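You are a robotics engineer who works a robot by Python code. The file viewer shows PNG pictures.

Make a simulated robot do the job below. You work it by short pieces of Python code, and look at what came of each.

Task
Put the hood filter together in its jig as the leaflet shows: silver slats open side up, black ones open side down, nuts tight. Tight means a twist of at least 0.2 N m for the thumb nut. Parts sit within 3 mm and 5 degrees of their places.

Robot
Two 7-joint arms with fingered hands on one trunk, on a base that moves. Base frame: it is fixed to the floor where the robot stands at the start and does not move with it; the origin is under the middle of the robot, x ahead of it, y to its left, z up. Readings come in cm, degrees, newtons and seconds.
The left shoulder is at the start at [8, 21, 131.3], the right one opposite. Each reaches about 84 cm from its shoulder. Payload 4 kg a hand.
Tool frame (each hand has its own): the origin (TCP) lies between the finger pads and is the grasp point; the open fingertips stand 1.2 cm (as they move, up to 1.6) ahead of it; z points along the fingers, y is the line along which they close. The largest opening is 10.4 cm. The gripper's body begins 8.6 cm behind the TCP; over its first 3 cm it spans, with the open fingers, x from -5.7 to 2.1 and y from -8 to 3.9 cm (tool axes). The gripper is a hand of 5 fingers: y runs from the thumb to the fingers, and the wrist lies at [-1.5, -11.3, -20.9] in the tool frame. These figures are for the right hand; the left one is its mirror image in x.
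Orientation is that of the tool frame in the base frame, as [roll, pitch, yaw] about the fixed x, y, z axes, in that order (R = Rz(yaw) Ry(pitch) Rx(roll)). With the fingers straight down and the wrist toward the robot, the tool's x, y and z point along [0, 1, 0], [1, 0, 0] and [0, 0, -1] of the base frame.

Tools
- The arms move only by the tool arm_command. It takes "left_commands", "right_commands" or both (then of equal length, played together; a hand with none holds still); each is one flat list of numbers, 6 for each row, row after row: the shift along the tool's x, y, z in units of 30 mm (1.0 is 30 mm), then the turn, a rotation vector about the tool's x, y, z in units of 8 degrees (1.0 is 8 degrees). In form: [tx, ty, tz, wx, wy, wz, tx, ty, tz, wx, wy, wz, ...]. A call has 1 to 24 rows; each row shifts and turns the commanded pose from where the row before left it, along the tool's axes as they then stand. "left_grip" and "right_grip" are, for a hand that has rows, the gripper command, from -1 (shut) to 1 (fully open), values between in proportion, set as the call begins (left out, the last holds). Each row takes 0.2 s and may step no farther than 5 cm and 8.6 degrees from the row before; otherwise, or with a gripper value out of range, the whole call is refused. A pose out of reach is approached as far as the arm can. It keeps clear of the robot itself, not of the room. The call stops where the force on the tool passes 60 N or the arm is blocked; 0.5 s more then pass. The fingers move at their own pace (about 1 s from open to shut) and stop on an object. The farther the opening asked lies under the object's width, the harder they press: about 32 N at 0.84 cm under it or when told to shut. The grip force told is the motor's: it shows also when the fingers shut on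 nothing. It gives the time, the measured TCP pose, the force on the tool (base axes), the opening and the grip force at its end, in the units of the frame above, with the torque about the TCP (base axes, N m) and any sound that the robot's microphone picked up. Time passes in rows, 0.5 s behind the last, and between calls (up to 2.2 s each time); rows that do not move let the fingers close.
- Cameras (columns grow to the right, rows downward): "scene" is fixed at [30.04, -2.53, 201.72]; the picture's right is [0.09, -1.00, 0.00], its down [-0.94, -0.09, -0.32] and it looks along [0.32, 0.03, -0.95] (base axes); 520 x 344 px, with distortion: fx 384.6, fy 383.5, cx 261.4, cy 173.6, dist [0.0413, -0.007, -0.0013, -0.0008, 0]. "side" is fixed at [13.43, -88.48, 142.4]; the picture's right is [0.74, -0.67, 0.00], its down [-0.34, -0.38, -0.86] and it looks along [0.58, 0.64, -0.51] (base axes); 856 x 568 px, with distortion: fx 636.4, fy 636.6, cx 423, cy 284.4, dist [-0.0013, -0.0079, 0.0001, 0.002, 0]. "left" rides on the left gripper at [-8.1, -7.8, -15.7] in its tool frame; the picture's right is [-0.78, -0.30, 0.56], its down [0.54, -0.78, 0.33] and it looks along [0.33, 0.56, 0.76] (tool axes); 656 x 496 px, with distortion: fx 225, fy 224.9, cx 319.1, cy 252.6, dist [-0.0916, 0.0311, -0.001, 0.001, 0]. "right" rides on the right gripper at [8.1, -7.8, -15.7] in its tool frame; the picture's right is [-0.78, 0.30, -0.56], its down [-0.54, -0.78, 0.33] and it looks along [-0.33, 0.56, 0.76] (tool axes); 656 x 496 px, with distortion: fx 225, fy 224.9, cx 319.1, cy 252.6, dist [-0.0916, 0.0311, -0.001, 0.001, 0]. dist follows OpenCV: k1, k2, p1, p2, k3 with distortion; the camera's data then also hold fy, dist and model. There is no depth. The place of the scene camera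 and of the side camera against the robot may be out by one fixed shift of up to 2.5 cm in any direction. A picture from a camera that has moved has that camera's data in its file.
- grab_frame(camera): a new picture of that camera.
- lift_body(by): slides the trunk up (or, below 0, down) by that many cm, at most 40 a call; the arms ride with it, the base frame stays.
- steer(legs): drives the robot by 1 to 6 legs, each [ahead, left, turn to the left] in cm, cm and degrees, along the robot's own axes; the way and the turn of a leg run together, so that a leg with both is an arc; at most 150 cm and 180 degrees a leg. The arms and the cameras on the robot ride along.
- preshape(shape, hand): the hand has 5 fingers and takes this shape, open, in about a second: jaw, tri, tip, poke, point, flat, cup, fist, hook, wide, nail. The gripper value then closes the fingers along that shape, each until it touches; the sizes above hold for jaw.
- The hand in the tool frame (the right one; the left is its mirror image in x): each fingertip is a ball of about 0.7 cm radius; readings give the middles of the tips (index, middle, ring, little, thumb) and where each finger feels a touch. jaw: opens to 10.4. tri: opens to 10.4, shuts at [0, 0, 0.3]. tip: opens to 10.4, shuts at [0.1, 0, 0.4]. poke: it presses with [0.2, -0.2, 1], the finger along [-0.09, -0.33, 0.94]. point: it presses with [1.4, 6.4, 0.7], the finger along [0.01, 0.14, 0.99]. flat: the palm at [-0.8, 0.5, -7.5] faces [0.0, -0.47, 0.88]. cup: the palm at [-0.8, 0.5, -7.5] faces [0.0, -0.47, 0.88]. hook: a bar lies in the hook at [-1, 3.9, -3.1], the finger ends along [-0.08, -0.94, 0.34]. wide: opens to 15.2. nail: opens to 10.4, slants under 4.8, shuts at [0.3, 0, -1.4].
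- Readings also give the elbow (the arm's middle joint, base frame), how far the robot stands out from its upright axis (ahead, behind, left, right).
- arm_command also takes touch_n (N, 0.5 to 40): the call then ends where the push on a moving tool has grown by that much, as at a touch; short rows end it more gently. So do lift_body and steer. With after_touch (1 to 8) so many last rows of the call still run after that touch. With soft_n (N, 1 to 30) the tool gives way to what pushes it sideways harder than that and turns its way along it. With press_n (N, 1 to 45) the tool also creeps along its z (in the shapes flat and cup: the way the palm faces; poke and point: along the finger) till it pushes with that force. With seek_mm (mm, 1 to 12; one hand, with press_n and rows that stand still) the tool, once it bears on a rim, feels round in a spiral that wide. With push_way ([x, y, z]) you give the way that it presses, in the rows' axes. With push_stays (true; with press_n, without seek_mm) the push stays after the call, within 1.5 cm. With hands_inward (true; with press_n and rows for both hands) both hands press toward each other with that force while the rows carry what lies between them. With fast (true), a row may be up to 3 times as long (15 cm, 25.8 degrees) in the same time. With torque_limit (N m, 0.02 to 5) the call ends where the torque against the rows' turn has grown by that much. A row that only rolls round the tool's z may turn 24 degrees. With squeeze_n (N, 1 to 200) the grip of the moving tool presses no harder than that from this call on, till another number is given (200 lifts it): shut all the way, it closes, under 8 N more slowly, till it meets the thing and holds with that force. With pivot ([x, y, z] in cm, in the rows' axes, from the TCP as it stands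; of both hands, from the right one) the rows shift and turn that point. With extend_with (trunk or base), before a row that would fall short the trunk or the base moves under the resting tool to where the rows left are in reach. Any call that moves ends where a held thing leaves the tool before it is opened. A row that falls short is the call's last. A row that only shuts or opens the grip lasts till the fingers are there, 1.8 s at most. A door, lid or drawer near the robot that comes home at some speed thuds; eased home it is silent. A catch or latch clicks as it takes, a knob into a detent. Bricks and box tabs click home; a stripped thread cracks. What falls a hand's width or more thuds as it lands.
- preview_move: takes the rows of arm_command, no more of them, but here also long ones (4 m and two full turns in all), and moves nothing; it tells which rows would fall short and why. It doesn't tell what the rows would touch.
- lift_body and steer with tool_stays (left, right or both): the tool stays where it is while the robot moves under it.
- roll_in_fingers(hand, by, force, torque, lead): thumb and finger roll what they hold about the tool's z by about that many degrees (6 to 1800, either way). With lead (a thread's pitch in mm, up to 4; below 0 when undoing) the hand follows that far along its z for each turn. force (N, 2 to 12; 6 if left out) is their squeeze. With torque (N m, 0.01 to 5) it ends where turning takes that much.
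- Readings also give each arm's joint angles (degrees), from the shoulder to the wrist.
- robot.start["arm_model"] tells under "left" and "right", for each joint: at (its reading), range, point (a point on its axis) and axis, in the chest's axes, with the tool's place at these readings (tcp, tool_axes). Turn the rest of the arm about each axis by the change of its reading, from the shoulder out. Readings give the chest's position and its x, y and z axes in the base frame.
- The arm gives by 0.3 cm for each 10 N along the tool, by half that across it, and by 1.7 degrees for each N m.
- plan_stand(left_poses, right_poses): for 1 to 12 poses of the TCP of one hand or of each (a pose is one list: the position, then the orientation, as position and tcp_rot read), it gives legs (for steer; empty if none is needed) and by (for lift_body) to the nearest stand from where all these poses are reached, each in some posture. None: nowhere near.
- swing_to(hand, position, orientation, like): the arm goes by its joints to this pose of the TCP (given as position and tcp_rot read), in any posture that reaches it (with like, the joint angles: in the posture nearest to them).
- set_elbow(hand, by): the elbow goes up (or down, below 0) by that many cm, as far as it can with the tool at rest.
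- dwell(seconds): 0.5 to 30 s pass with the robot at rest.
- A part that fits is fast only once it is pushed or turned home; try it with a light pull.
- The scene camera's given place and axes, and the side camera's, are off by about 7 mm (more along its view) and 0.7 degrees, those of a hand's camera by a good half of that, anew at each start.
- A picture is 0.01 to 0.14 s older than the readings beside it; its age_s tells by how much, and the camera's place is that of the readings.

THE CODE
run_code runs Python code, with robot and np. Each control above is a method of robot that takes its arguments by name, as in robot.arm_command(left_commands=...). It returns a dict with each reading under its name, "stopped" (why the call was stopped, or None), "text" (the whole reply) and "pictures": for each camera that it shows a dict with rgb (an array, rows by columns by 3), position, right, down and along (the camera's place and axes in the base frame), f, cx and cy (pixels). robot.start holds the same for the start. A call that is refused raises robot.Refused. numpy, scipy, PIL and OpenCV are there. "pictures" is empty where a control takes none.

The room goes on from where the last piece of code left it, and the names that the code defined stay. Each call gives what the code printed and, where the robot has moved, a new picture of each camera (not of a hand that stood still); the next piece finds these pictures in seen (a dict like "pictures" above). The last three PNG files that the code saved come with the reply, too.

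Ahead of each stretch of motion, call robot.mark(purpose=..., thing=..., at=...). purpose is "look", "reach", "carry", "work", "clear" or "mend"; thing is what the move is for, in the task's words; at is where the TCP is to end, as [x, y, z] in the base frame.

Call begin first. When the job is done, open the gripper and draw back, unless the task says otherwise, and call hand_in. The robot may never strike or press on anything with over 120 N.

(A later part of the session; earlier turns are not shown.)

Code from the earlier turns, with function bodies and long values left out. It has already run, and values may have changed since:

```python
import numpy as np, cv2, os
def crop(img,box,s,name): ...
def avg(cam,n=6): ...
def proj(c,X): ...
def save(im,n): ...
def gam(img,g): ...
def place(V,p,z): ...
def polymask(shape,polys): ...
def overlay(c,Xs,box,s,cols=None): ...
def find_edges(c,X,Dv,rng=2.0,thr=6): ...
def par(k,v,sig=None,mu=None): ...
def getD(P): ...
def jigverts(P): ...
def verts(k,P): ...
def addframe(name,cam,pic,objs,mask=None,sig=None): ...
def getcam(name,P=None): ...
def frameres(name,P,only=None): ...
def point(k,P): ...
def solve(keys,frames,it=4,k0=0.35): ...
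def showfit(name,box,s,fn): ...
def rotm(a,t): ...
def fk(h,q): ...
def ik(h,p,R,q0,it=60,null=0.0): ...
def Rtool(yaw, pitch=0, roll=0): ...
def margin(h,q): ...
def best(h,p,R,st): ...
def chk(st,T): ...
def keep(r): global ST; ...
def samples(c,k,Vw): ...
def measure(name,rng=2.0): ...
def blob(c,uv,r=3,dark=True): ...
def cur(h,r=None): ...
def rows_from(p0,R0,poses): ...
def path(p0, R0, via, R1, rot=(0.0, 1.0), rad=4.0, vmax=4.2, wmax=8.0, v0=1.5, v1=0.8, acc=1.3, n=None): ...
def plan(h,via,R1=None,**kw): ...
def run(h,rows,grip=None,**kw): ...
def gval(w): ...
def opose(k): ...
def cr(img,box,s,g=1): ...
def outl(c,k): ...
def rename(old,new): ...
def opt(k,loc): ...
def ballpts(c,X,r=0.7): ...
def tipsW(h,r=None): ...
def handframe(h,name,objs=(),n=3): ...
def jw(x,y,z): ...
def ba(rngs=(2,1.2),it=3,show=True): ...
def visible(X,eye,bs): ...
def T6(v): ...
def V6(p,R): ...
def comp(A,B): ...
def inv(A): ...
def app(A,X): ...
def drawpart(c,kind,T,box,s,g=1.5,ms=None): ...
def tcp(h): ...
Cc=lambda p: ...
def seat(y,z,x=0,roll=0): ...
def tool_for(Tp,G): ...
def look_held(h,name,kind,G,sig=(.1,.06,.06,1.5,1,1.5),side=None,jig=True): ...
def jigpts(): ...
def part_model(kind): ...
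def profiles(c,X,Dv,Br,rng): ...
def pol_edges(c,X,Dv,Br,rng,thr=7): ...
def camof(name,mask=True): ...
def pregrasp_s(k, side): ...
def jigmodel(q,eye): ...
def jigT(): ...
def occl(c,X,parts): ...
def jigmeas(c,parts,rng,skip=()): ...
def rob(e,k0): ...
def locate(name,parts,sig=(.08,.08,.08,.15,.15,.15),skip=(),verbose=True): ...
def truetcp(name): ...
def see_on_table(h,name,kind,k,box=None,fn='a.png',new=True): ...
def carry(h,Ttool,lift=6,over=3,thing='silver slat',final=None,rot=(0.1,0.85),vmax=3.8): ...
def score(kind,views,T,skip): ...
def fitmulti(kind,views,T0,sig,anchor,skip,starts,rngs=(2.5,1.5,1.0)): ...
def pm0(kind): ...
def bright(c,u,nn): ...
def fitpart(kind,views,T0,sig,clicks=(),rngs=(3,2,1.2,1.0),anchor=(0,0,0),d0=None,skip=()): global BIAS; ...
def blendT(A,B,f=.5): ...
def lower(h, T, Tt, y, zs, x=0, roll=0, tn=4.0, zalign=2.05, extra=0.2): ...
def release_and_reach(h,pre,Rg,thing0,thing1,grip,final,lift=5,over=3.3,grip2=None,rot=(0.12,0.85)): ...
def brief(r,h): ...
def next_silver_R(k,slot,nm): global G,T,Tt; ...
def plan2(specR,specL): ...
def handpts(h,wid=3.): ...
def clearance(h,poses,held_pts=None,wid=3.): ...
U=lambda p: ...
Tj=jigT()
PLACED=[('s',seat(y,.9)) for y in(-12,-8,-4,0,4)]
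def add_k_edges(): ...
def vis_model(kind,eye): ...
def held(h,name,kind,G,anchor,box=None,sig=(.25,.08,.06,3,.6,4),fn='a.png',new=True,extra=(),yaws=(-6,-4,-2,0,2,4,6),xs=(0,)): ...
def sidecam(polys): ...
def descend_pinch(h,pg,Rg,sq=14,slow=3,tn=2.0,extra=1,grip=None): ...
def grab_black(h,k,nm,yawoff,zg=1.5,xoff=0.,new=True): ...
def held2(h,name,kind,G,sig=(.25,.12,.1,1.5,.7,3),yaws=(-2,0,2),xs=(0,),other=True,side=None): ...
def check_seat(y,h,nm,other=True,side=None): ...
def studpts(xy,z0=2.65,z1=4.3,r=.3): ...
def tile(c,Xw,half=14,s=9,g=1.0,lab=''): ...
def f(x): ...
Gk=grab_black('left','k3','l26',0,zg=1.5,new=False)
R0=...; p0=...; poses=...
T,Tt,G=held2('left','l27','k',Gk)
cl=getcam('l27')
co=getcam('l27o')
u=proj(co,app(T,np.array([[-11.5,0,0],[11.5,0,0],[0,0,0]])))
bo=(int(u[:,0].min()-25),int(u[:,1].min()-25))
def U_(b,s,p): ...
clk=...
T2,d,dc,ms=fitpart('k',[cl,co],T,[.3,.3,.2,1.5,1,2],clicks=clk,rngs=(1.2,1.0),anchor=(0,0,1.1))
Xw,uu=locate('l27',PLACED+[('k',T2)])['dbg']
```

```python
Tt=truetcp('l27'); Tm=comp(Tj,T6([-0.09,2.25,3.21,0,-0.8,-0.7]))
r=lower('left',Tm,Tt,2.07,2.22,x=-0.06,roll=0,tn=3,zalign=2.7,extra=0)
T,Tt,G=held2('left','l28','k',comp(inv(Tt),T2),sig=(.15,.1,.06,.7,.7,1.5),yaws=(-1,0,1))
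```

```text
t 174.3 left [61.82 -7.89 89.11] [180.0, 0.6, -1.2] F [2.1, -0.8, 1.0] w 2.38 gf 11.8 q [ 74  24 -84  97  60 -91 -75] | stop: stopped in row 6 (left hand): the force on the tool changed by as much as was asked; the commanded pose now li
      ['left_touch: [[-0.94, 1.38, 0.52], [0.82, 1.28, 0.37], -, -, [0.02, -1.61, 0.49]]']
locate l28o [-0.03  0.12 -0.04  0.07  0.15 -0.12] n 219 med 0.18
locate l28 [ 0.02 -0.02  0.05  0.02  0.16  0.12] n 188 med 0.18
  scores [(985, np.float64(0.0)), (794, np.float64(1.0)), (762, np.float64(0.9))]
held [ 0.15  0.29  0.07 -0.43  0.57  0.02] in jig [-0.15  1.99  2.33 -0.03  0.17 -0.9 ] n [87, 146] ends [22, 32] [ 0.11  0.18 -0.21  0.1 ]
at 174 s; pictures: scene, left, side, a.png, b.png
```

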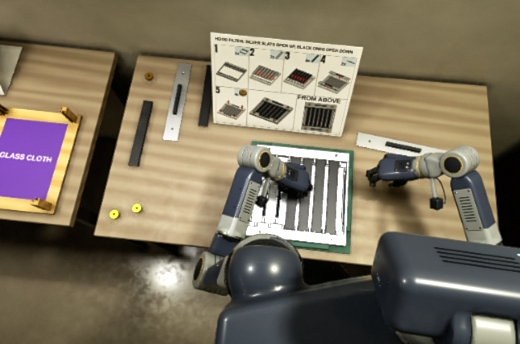

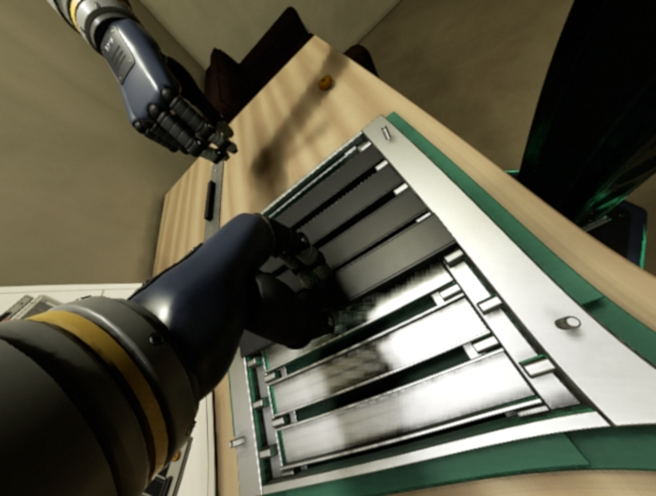

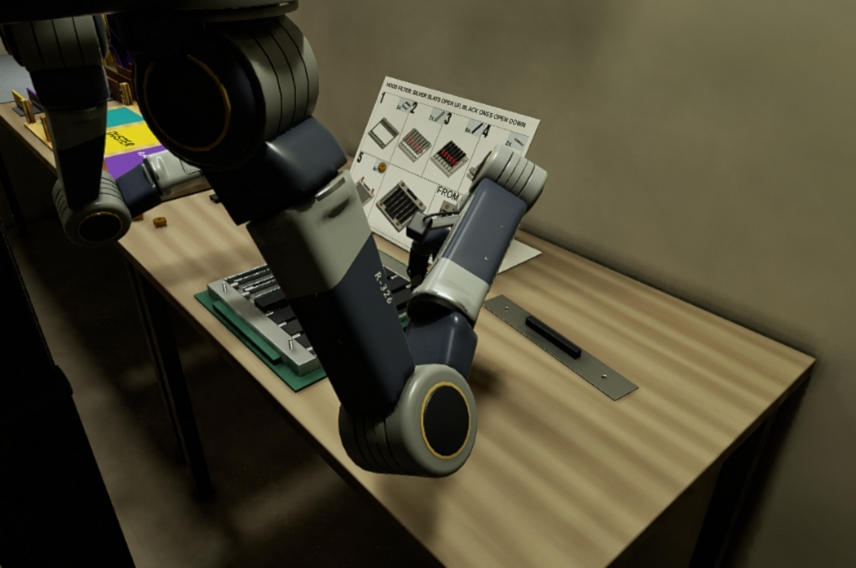

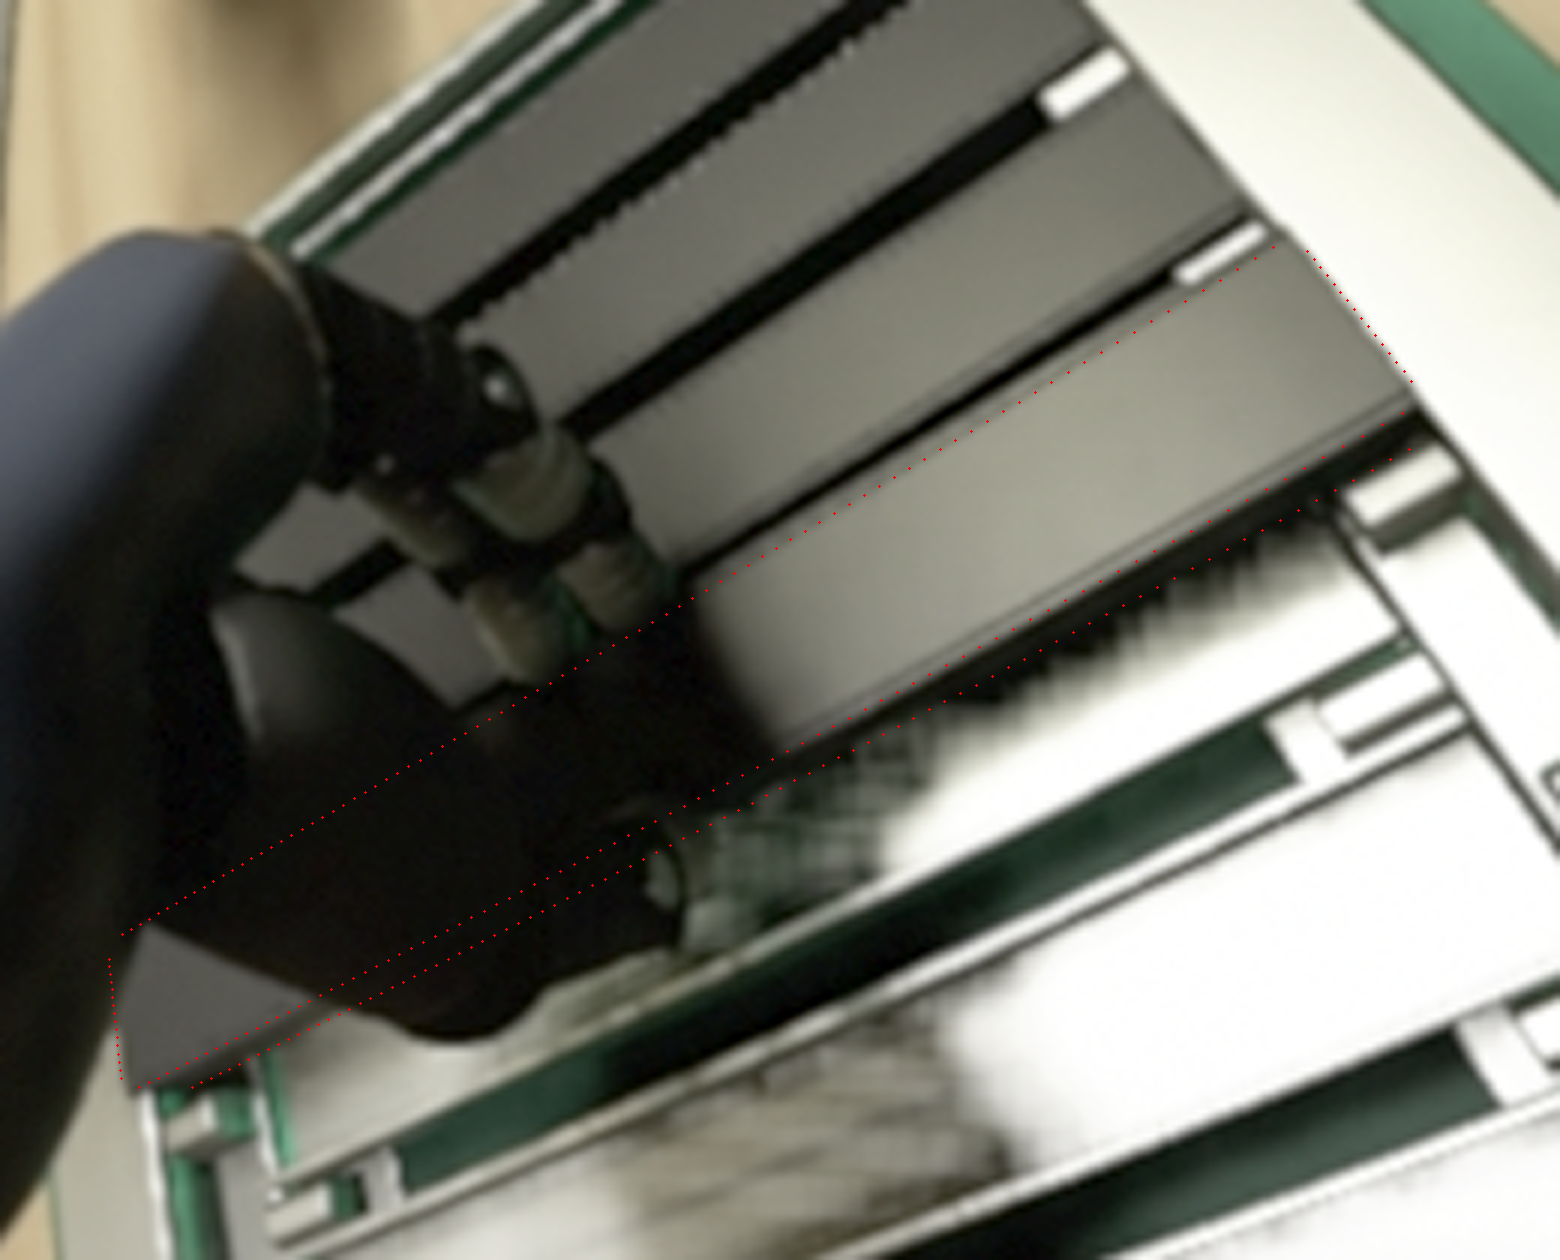

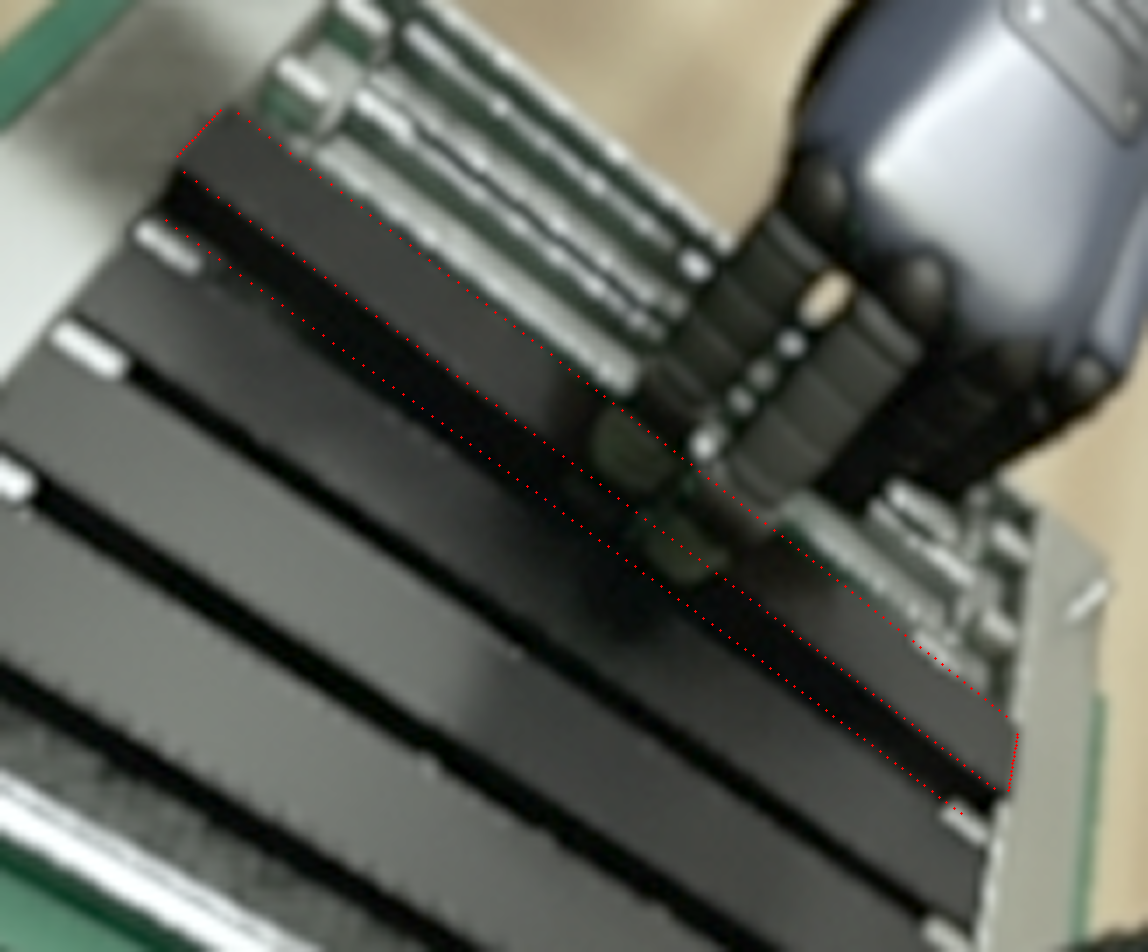

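```python
robot.mark(purpose='carry',thing='black slat',at=[61.95,-7.85,88.9])
G_=comp(inv(Tt),T); A=tool_for(comp(Tj,T6([-0.02,2.02,2.33,-0.03,0.17,-0.1])),G_)
poses=[blendT(Tt,A,.5),A,(A[0]-[0,0,.08],A[1]),(A[0]-[0,0,.16],A[1])]
r=run('left',rows_from(Tt[0],Tt[1],poses),touch_n=4)
T,Tt,G=held2('left','l29','k',G,sig=(.15,.1,.06,.7,.7,1.5),yaws=(-1,0,1))
print(ST['left_wrist_torque'])
```

```text
t 175.0 left [61.71 -8.14 89.27] [179.9, 0.9, -1.2] F [1.0, -4.3, 2.4] w 1.35 gf 4.8 q [ 74  24 -84  97  60 -91 -74] | stop: stopped in row 2 (left hand): the held thing left the tool; the commanded pose is now the measured one
      ['left_touch: [[-0.71, 0.53, 0.52], [0.52, 0.71, 0.72], -, -, [-0.51, -0.26, 0.82]]']
locate l29o [-0.03  0.16 -0.04  0.12  0.12 -0.08] n 216 med 0.17
locate l29 [ 0.01  0.06  0.14 -0.    0.07  0.12] n 178 med 0.17
  scores [(1110, np.float64(1.4)), (1110, np.float64(1.4)), (591, np.float64(-1.5))]
held [ 0.04 -0.2  -0.11 -0.04  0.25  1.44] in jig [-0.12  1.54  2.3  -0.19  0.65  0.58] n [55, 141] ends [20, 24] [0.12 0.22 0.14 0.27]
[-0.06, -0.03, 0.01]
at 175 s; pictures: scene, left, side, a.png, b.png
```

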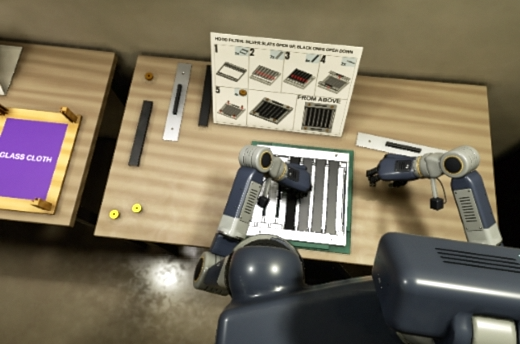

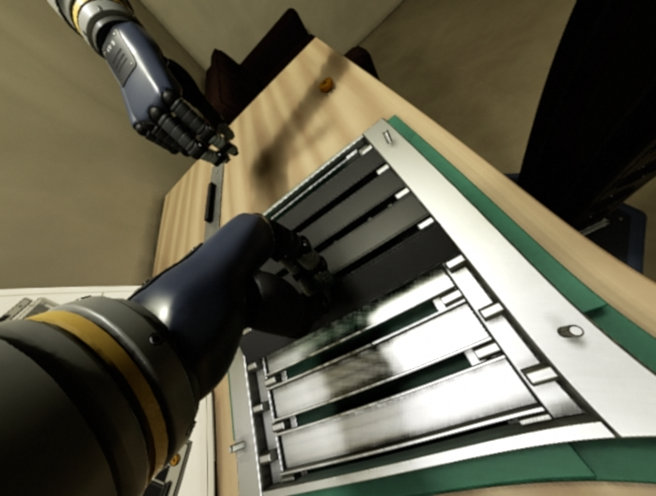

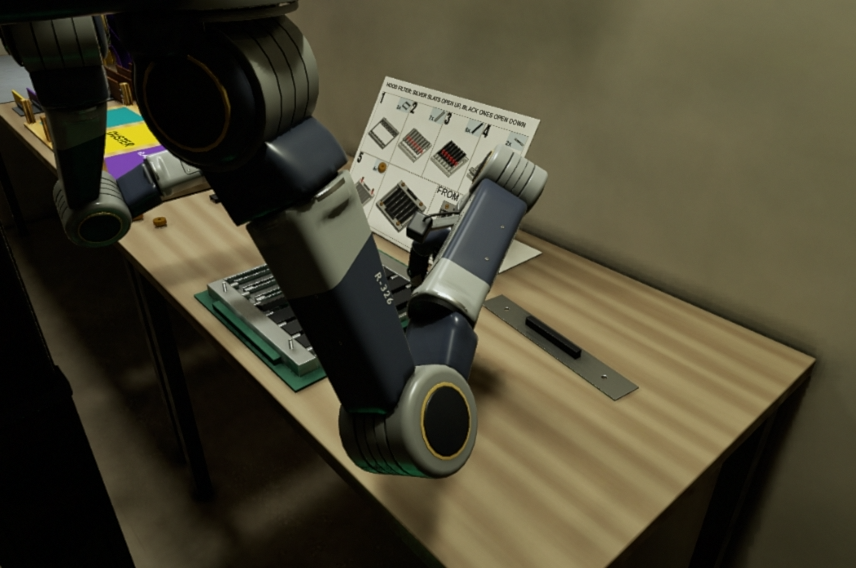

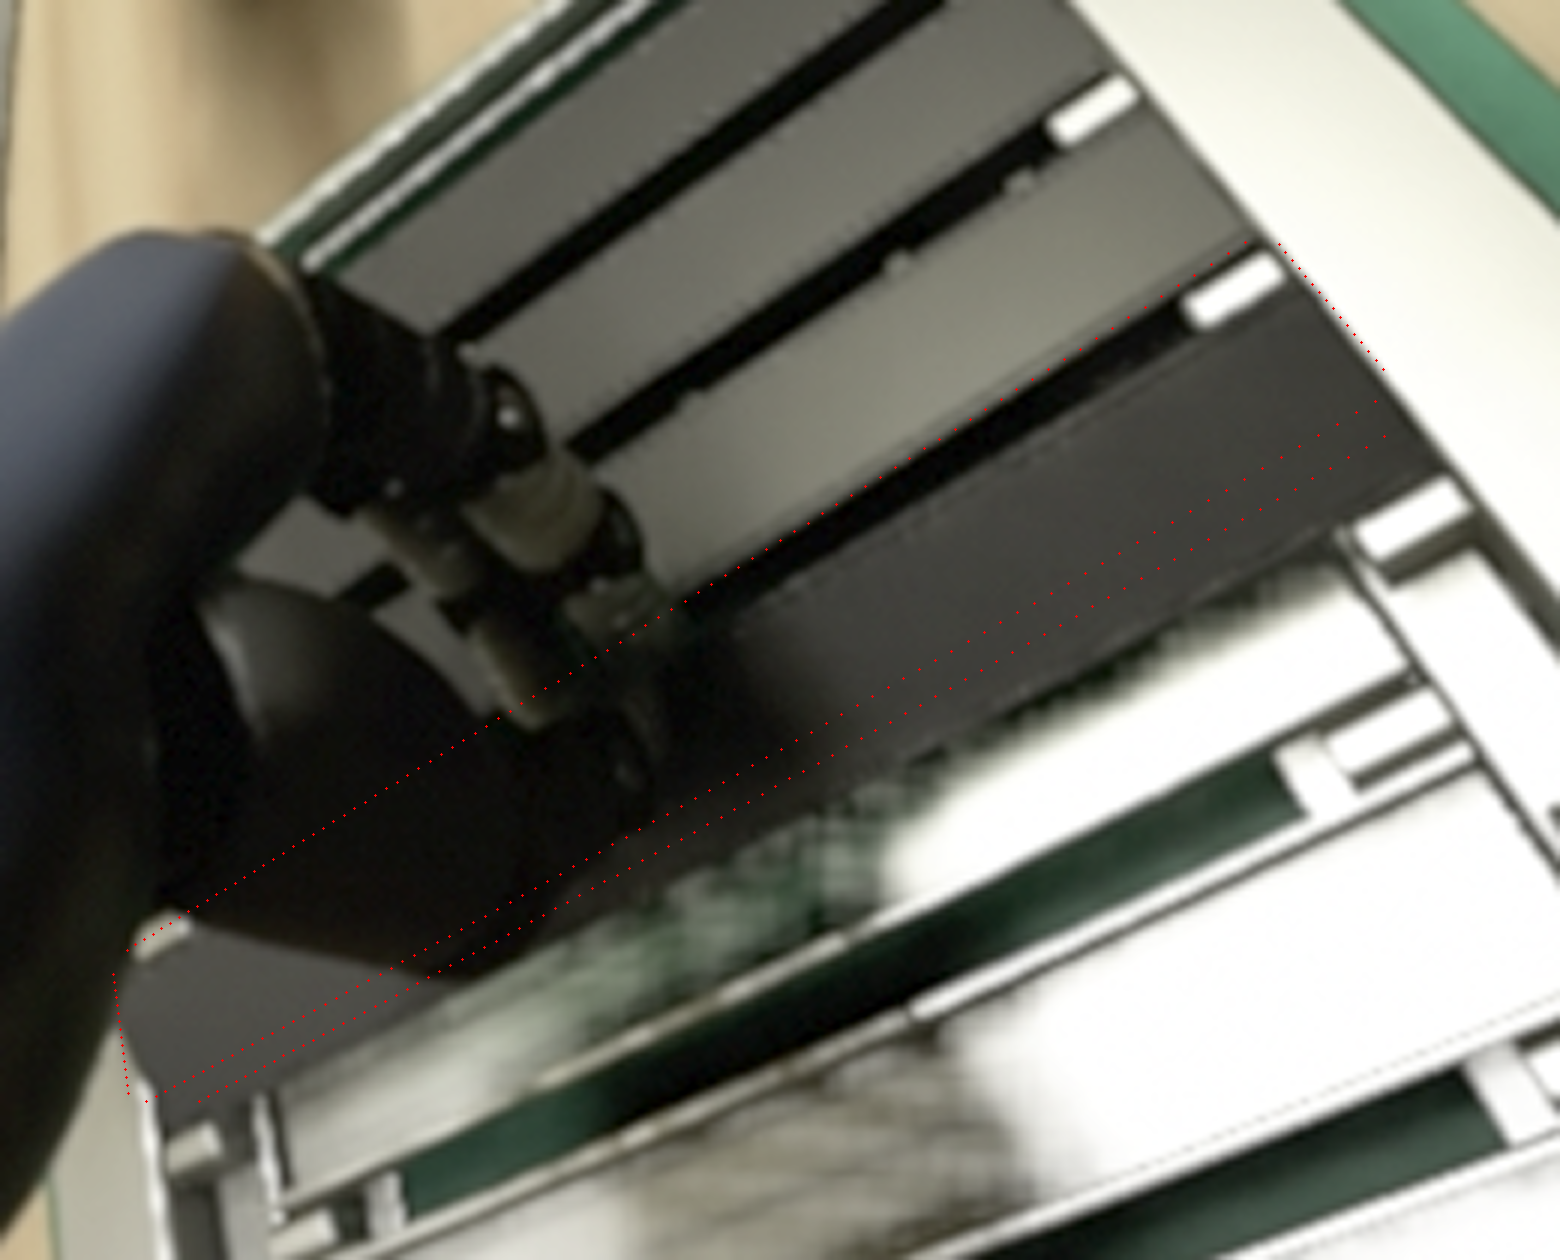

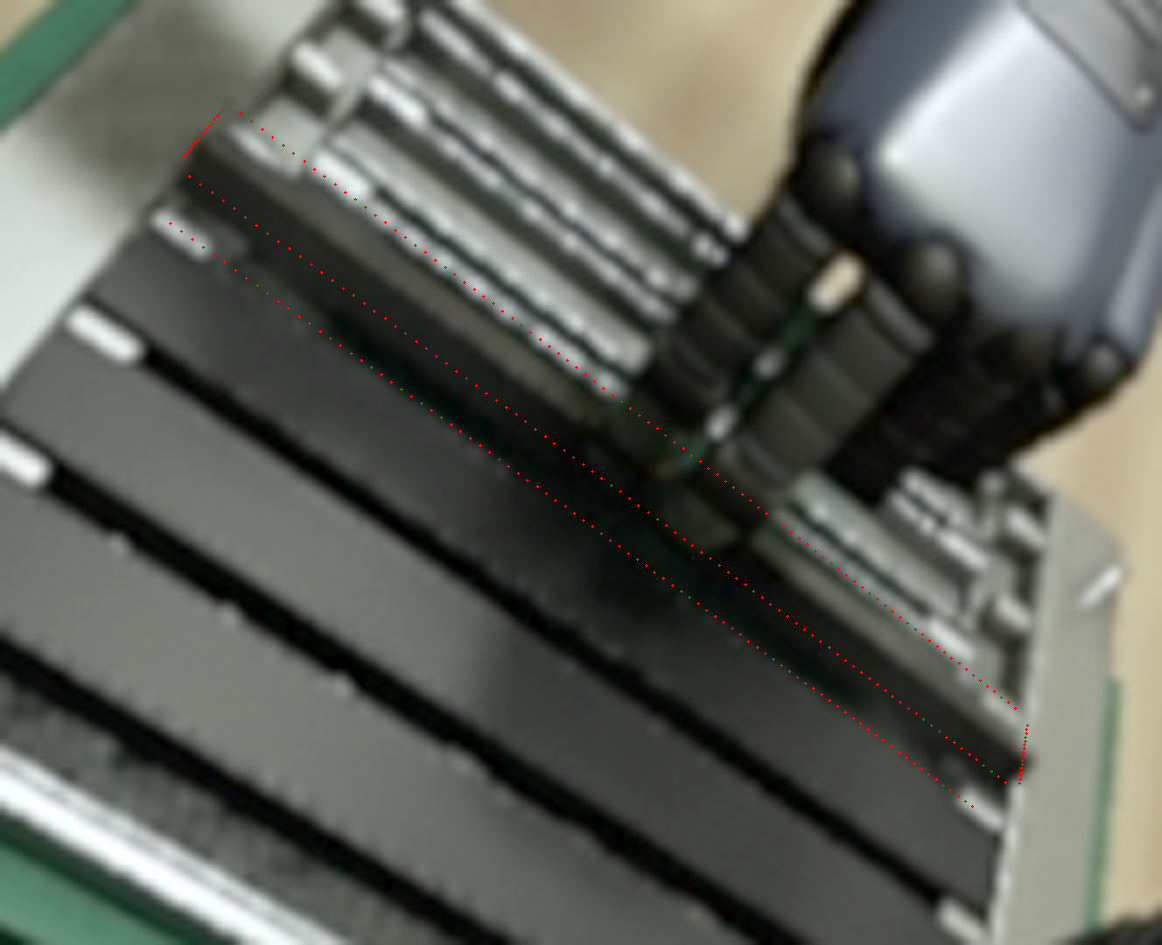

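```python
print(ST['left_fingertips'],app(inv(Tj),tipsW('left')).round(2))
cl=getcam('l29');co=getcam('l29o')
T0=comp(Tj,T6([0,2.0,1.95,-20,0,0]))
T2,d,ms=fitmulti('k',[cl,co],T0,(.2,.3,.4,10,1,1),(0,0,.6),(),[[0,y,z,r_,0,0] for r_ in(-10,0,8) for y,z in((0,0),(-.2,0),(0,-.2))],rngs=(2.5,1.5,1.))
print(V6(*comp(inv(Tj),T2)));print(app(comp(inv(Tj),T2),np.array([[0,-1.4,0],[0,1.4,0],[0,-1.4,1.2],[0,1.4,1.2]])))
save(drawpart(cl,'k',T2,(220,190,480,385),5,g=2),'a.png');save(drawpart(co,'k',T2,(225,85,395,225),7,g=2),'b.png')
sp=avg('side',6);crop(gam(sp['rgb'],1.6),(220,260,320,350),12,'c.png')
```

```text
[[-0.82, 1.05, 0.3], [0.83, 1.06, 0.24], [2.51, -0.41, -6.51], [3.69, -0.44, -7.07], [-0.26, -0.22, -0.26]] [[-1.21  0.47  4.  ]
 [ 0.44  0.47  4.03]
 [ 2.23  1.95 10.75]
 [ 3.41  1.99 11.29]
 [-0.64  1.75  4.55]]
  scores [(1145, np.float64(0.1)), (1141, np.float64(0.1)), (1128, np.float64(-0.3)), (1111, np.float64(0.0)), (1056, np.float64(-0.9)), (690, np.float64(-0.3)), (675, np.float64(-0.1)), (675, np.float64(-0.1)), (-32, np.float64(-0.3))]
[ -0.16   2.09   2.15 -15.84   0.27   0.05]
[[-0.16  0.75  2.53]
 [-0.17  3.44  1.77]
 [-0.16  1.07  3.68]
 [-0.16  3.77  2.92]]
at 175 s; pictures: a.png, b.png, c.png
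```

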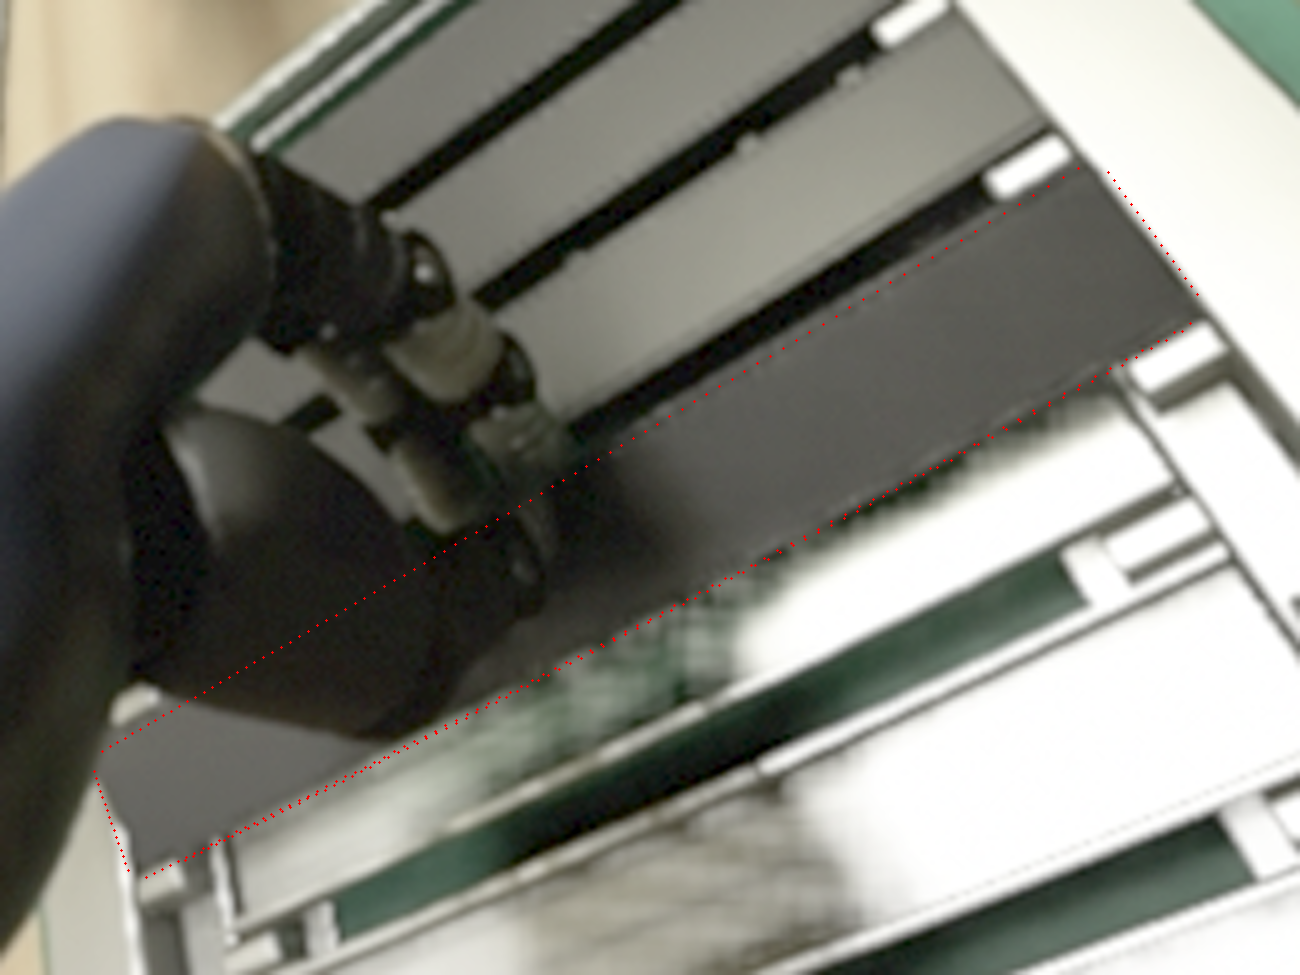

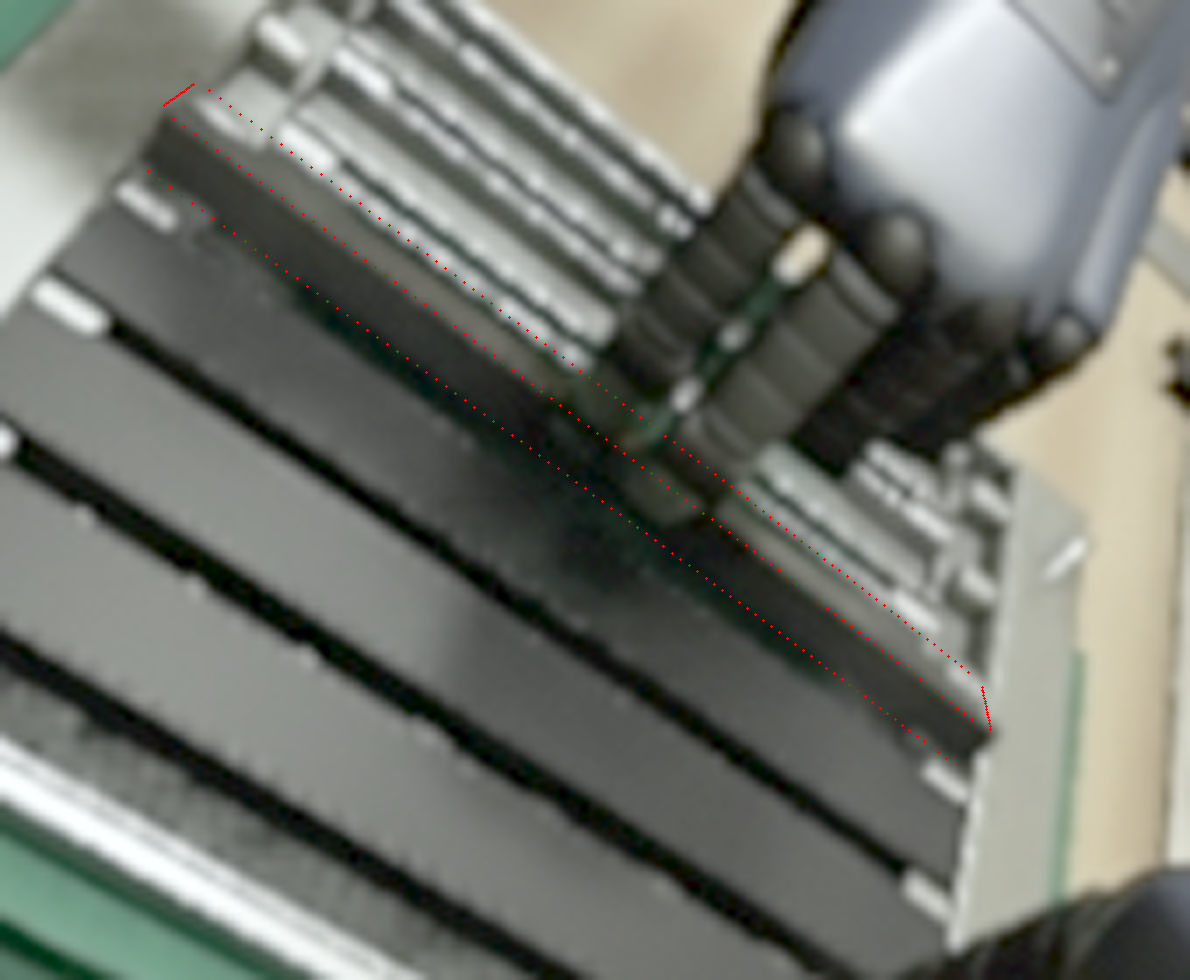

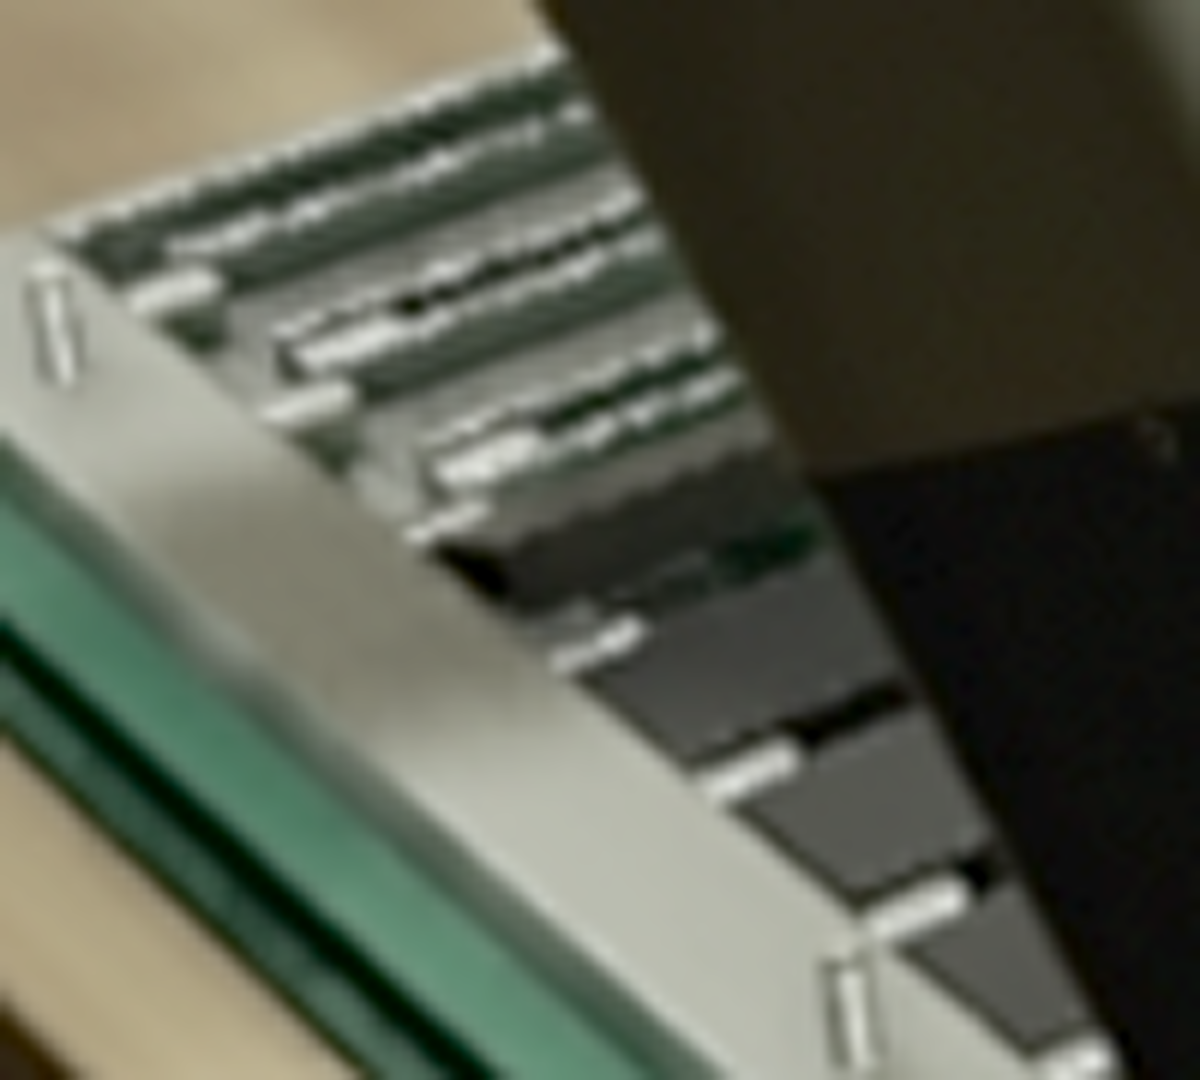

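```python
robot.mark(purpose='clear',thing='black slat',at=[61.71,-8.14,89.27])
r=run('left',[0]*6,gval(3.3))
check_seat(2,'left','c30')
sp=avg('side',6);crop(gam(sp['rgb'],1.6),(220,260,320,350),10,'c.png')
```

```text
t 177.0 left [61.75 -8.12 89.41] [179.9, 1.0, -1.2] F [-0.1, -0.4, 0.2] w 3.17 gf 0.0 q [ 74  24 -84  98  60 -91 -74] | stop: 
      ['left_mean force: [-0.04, -0.64, 0.18]']
locate c30l [ 0.01  0.23 -0.04  0.2  -0.03  0.02] n 208 med 0.18
locate c30r [-0.07  0.09 -0.07  0.05  0.08 -0.16] n 223 med 0.16
  scores [(1040, np.float64(0.1)), (327, np.float64(-0.4))]
seat [-0.2   2.15  1.82  0.11  0.11  0.12]
at 177 s; pictures: scene, left, side, a.png, b.png, c.png
```

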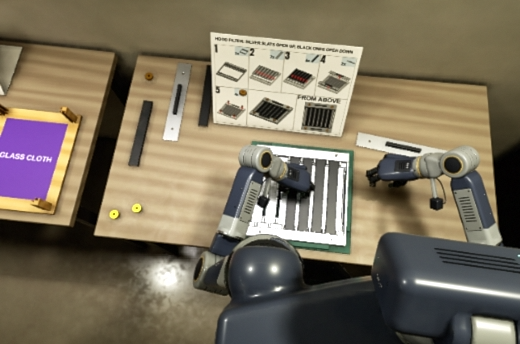

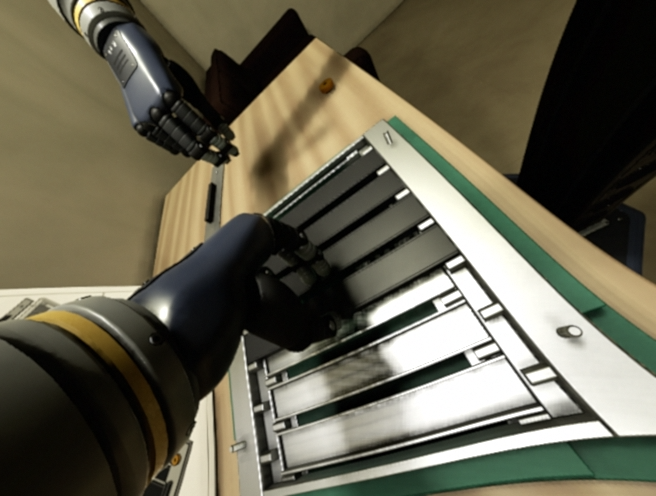

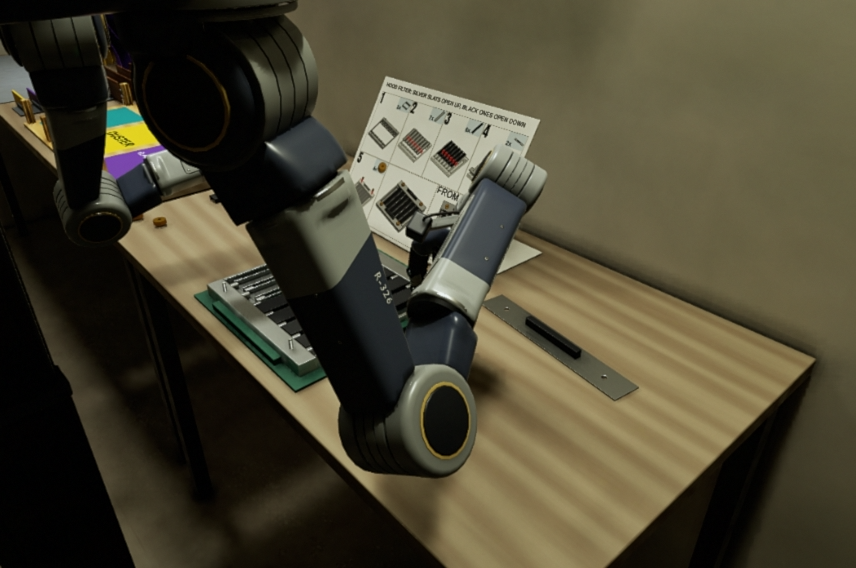

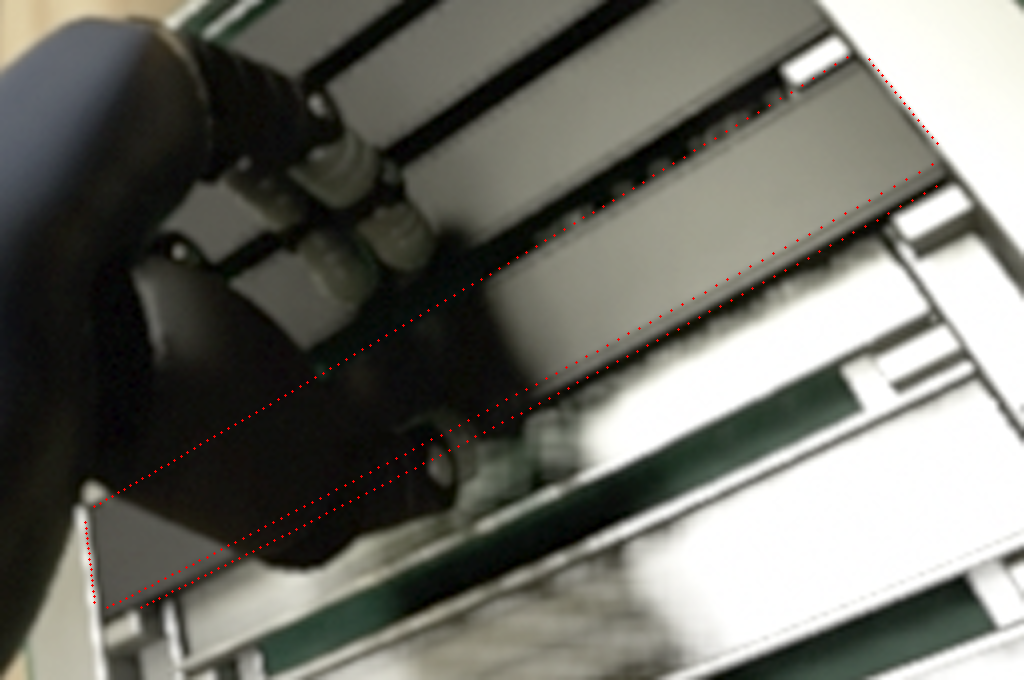

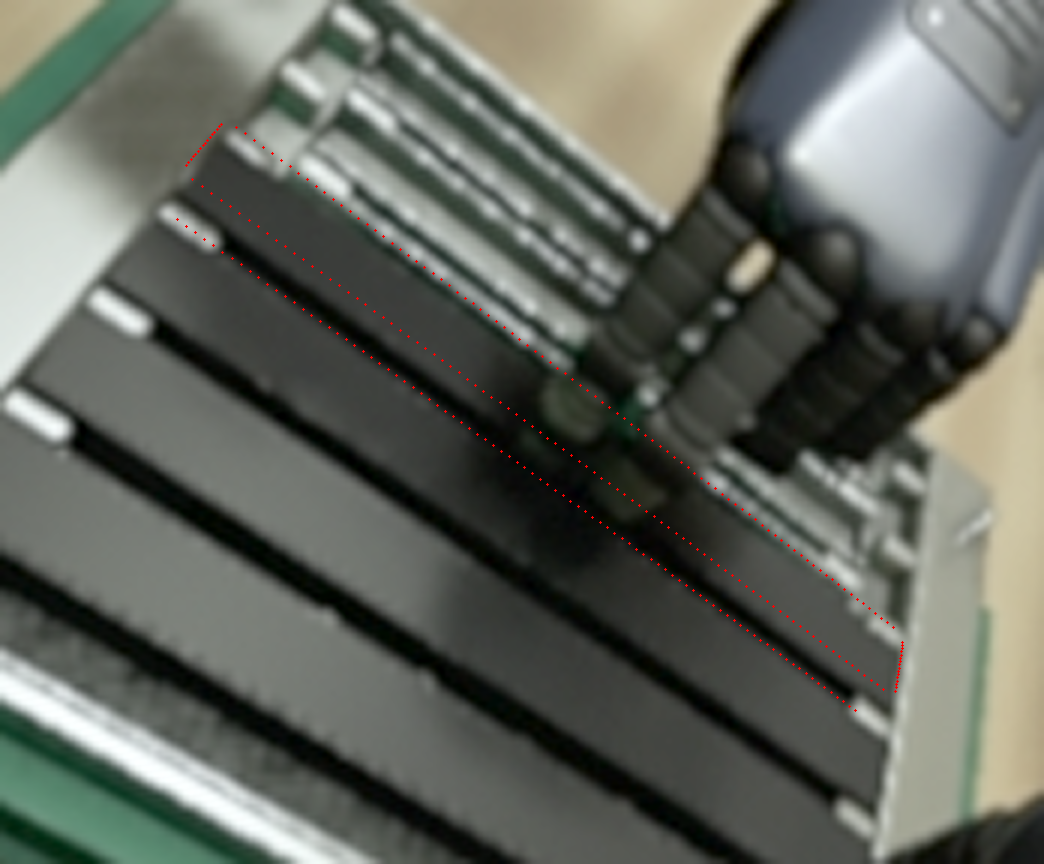

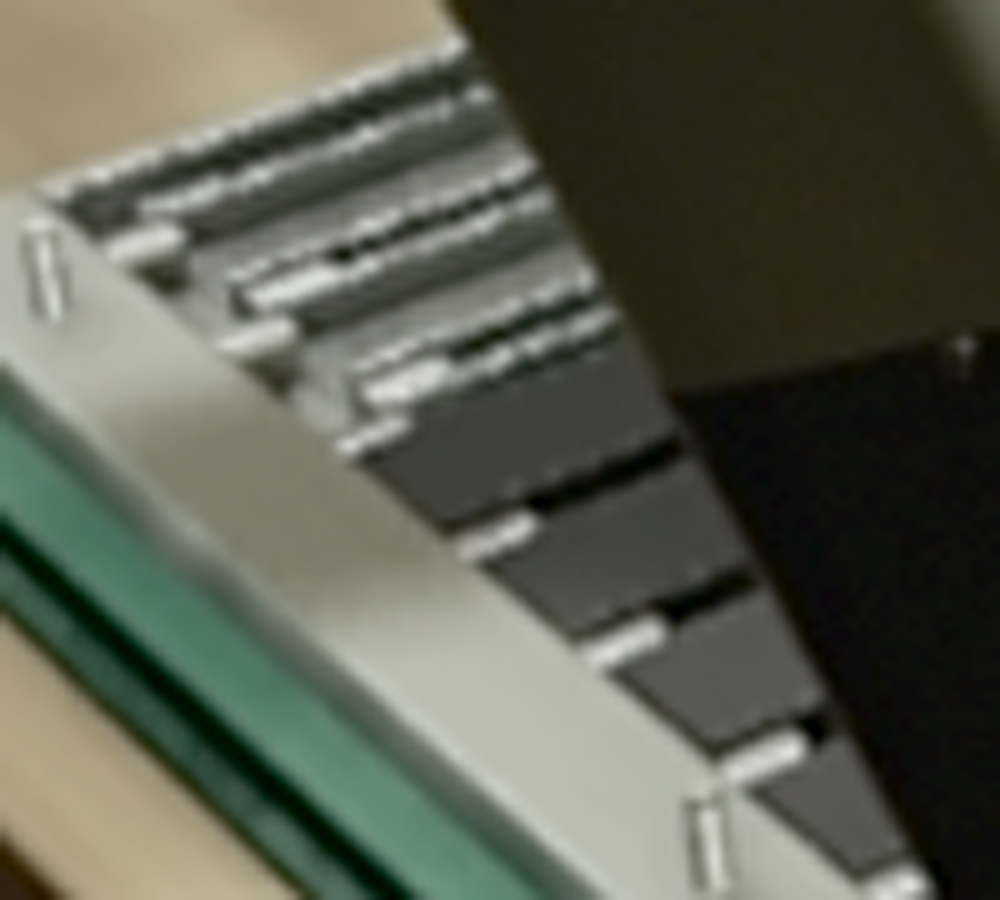

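```python
PLACED.append(('k',seat(2,1.48)))
TG=[('left','k4',[78.7,42.6,86.4],-2),('left','k5',[86,23,86.4],0),('left','slot6',[62.2,-3.7,88.7],-1),('left','slot10',[54.5,0.5,88.7],-1),
('left','bL',[91.7,32.7,86.5],-2),('left','barF',[75.4,-10,89],88.6),('right','wait',[65,-33,95],172),('right','bR',[80.5,-42,86.5],81),('right','barN',[48.8,-9.4,89],88.6),
('left','n3',[99.5,43.4,86.2],60),('left','FL',[75.6,.6,89],45),('left','FR',[75.1,-20.6,89],60)]
def chk2(st,T):
    out=[]
    for h,n,p,yw in T:
        yw=yw if isinstance(yw,tuple) else (yw,)
        o=best(h,p,Rtool(*yw),st); out.append('%s:%s'%(n,'%d'%margin(h,o[1]).min() if o[2]<0.5 else 'X%.0f'%o[2]))
    print(st,' '.join(out))
for st in [(34,10,0,131.3),(34,10,0,125),(30,14,-15,131.3),(30,14,-15,125),(32,16,-20,128),(28,18,-25,126),(36,14,-10,131.3)]:
    chk2(st,TG)
```

```text
(34, 10, 0, 131.3) k4:31 k5:43 slot6:54 slot10:39 bL:18 barF:40 wait:8 bR:48 barN:X2 n3:24 FL:54 FR:38
(34, 10, 0, 125) k4:28 k5:39 slot6:47 slot10:30 bL:30 barF:32 wait:8 bR:41 barN:X3 n3:37 FL:46 FR:47
(30, 14, -15, 131.3) k4:26 k5:43 slot6:54 slot10:40 bL:27 barF:43 wait:23 bR:37 barN:15 n3:32 FL:53 FR:35
(30, 14, -15, 125) k4:24 k5:40 slot6:47 slot10:31 bL:32 barF:36 wait:20 bR:48 barN:5 n3:43 FL:44 FR:44
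(32, 16, -20, 128) k4:13 k5:41 slot6:47 slot10:33 bL:34 barF:37 wait:20 bR:38 barN:11 n3:49 FL:45 FR:43
(28, 18, -25, 126) k4:14 k5:40 slot6:49 slot10:34 bL:33 barF:42 wait:15 bR:4 barN:14 n3:47 FL:45 FR:39
(36, 14, -10, 131.3) k4:21 k5:44 slot6:51 slot10:38 bL:37 barF:36 wait:23 bR:51 barN:5 n3:50 FL:50 FR:38
at 177 s; pictures: none, as the robot has not moved
```

```python
print(robot.start['stands out'])
sc=avg('scene',6); addframe('scene30','scene',sc,[]); cc=getcam('scene30')
crop(sc['rgb'],(0,30,260,260),5,'a.png')
sp=avg('side',6); addframe('side30','side',sp,[]); cs=getcam('side30')
crop(gam(sp['rgb'],1.6),(0,50,300,568),3,'b.png')
crop(gam(getcam('c30r')['rgb'],1.4),(280,0,480,160),6,'c.png')
```

```text
[53.9, 27.0, 55.8, 31.0]
at 177 s; pictures: a.png, b.png, c.png
```

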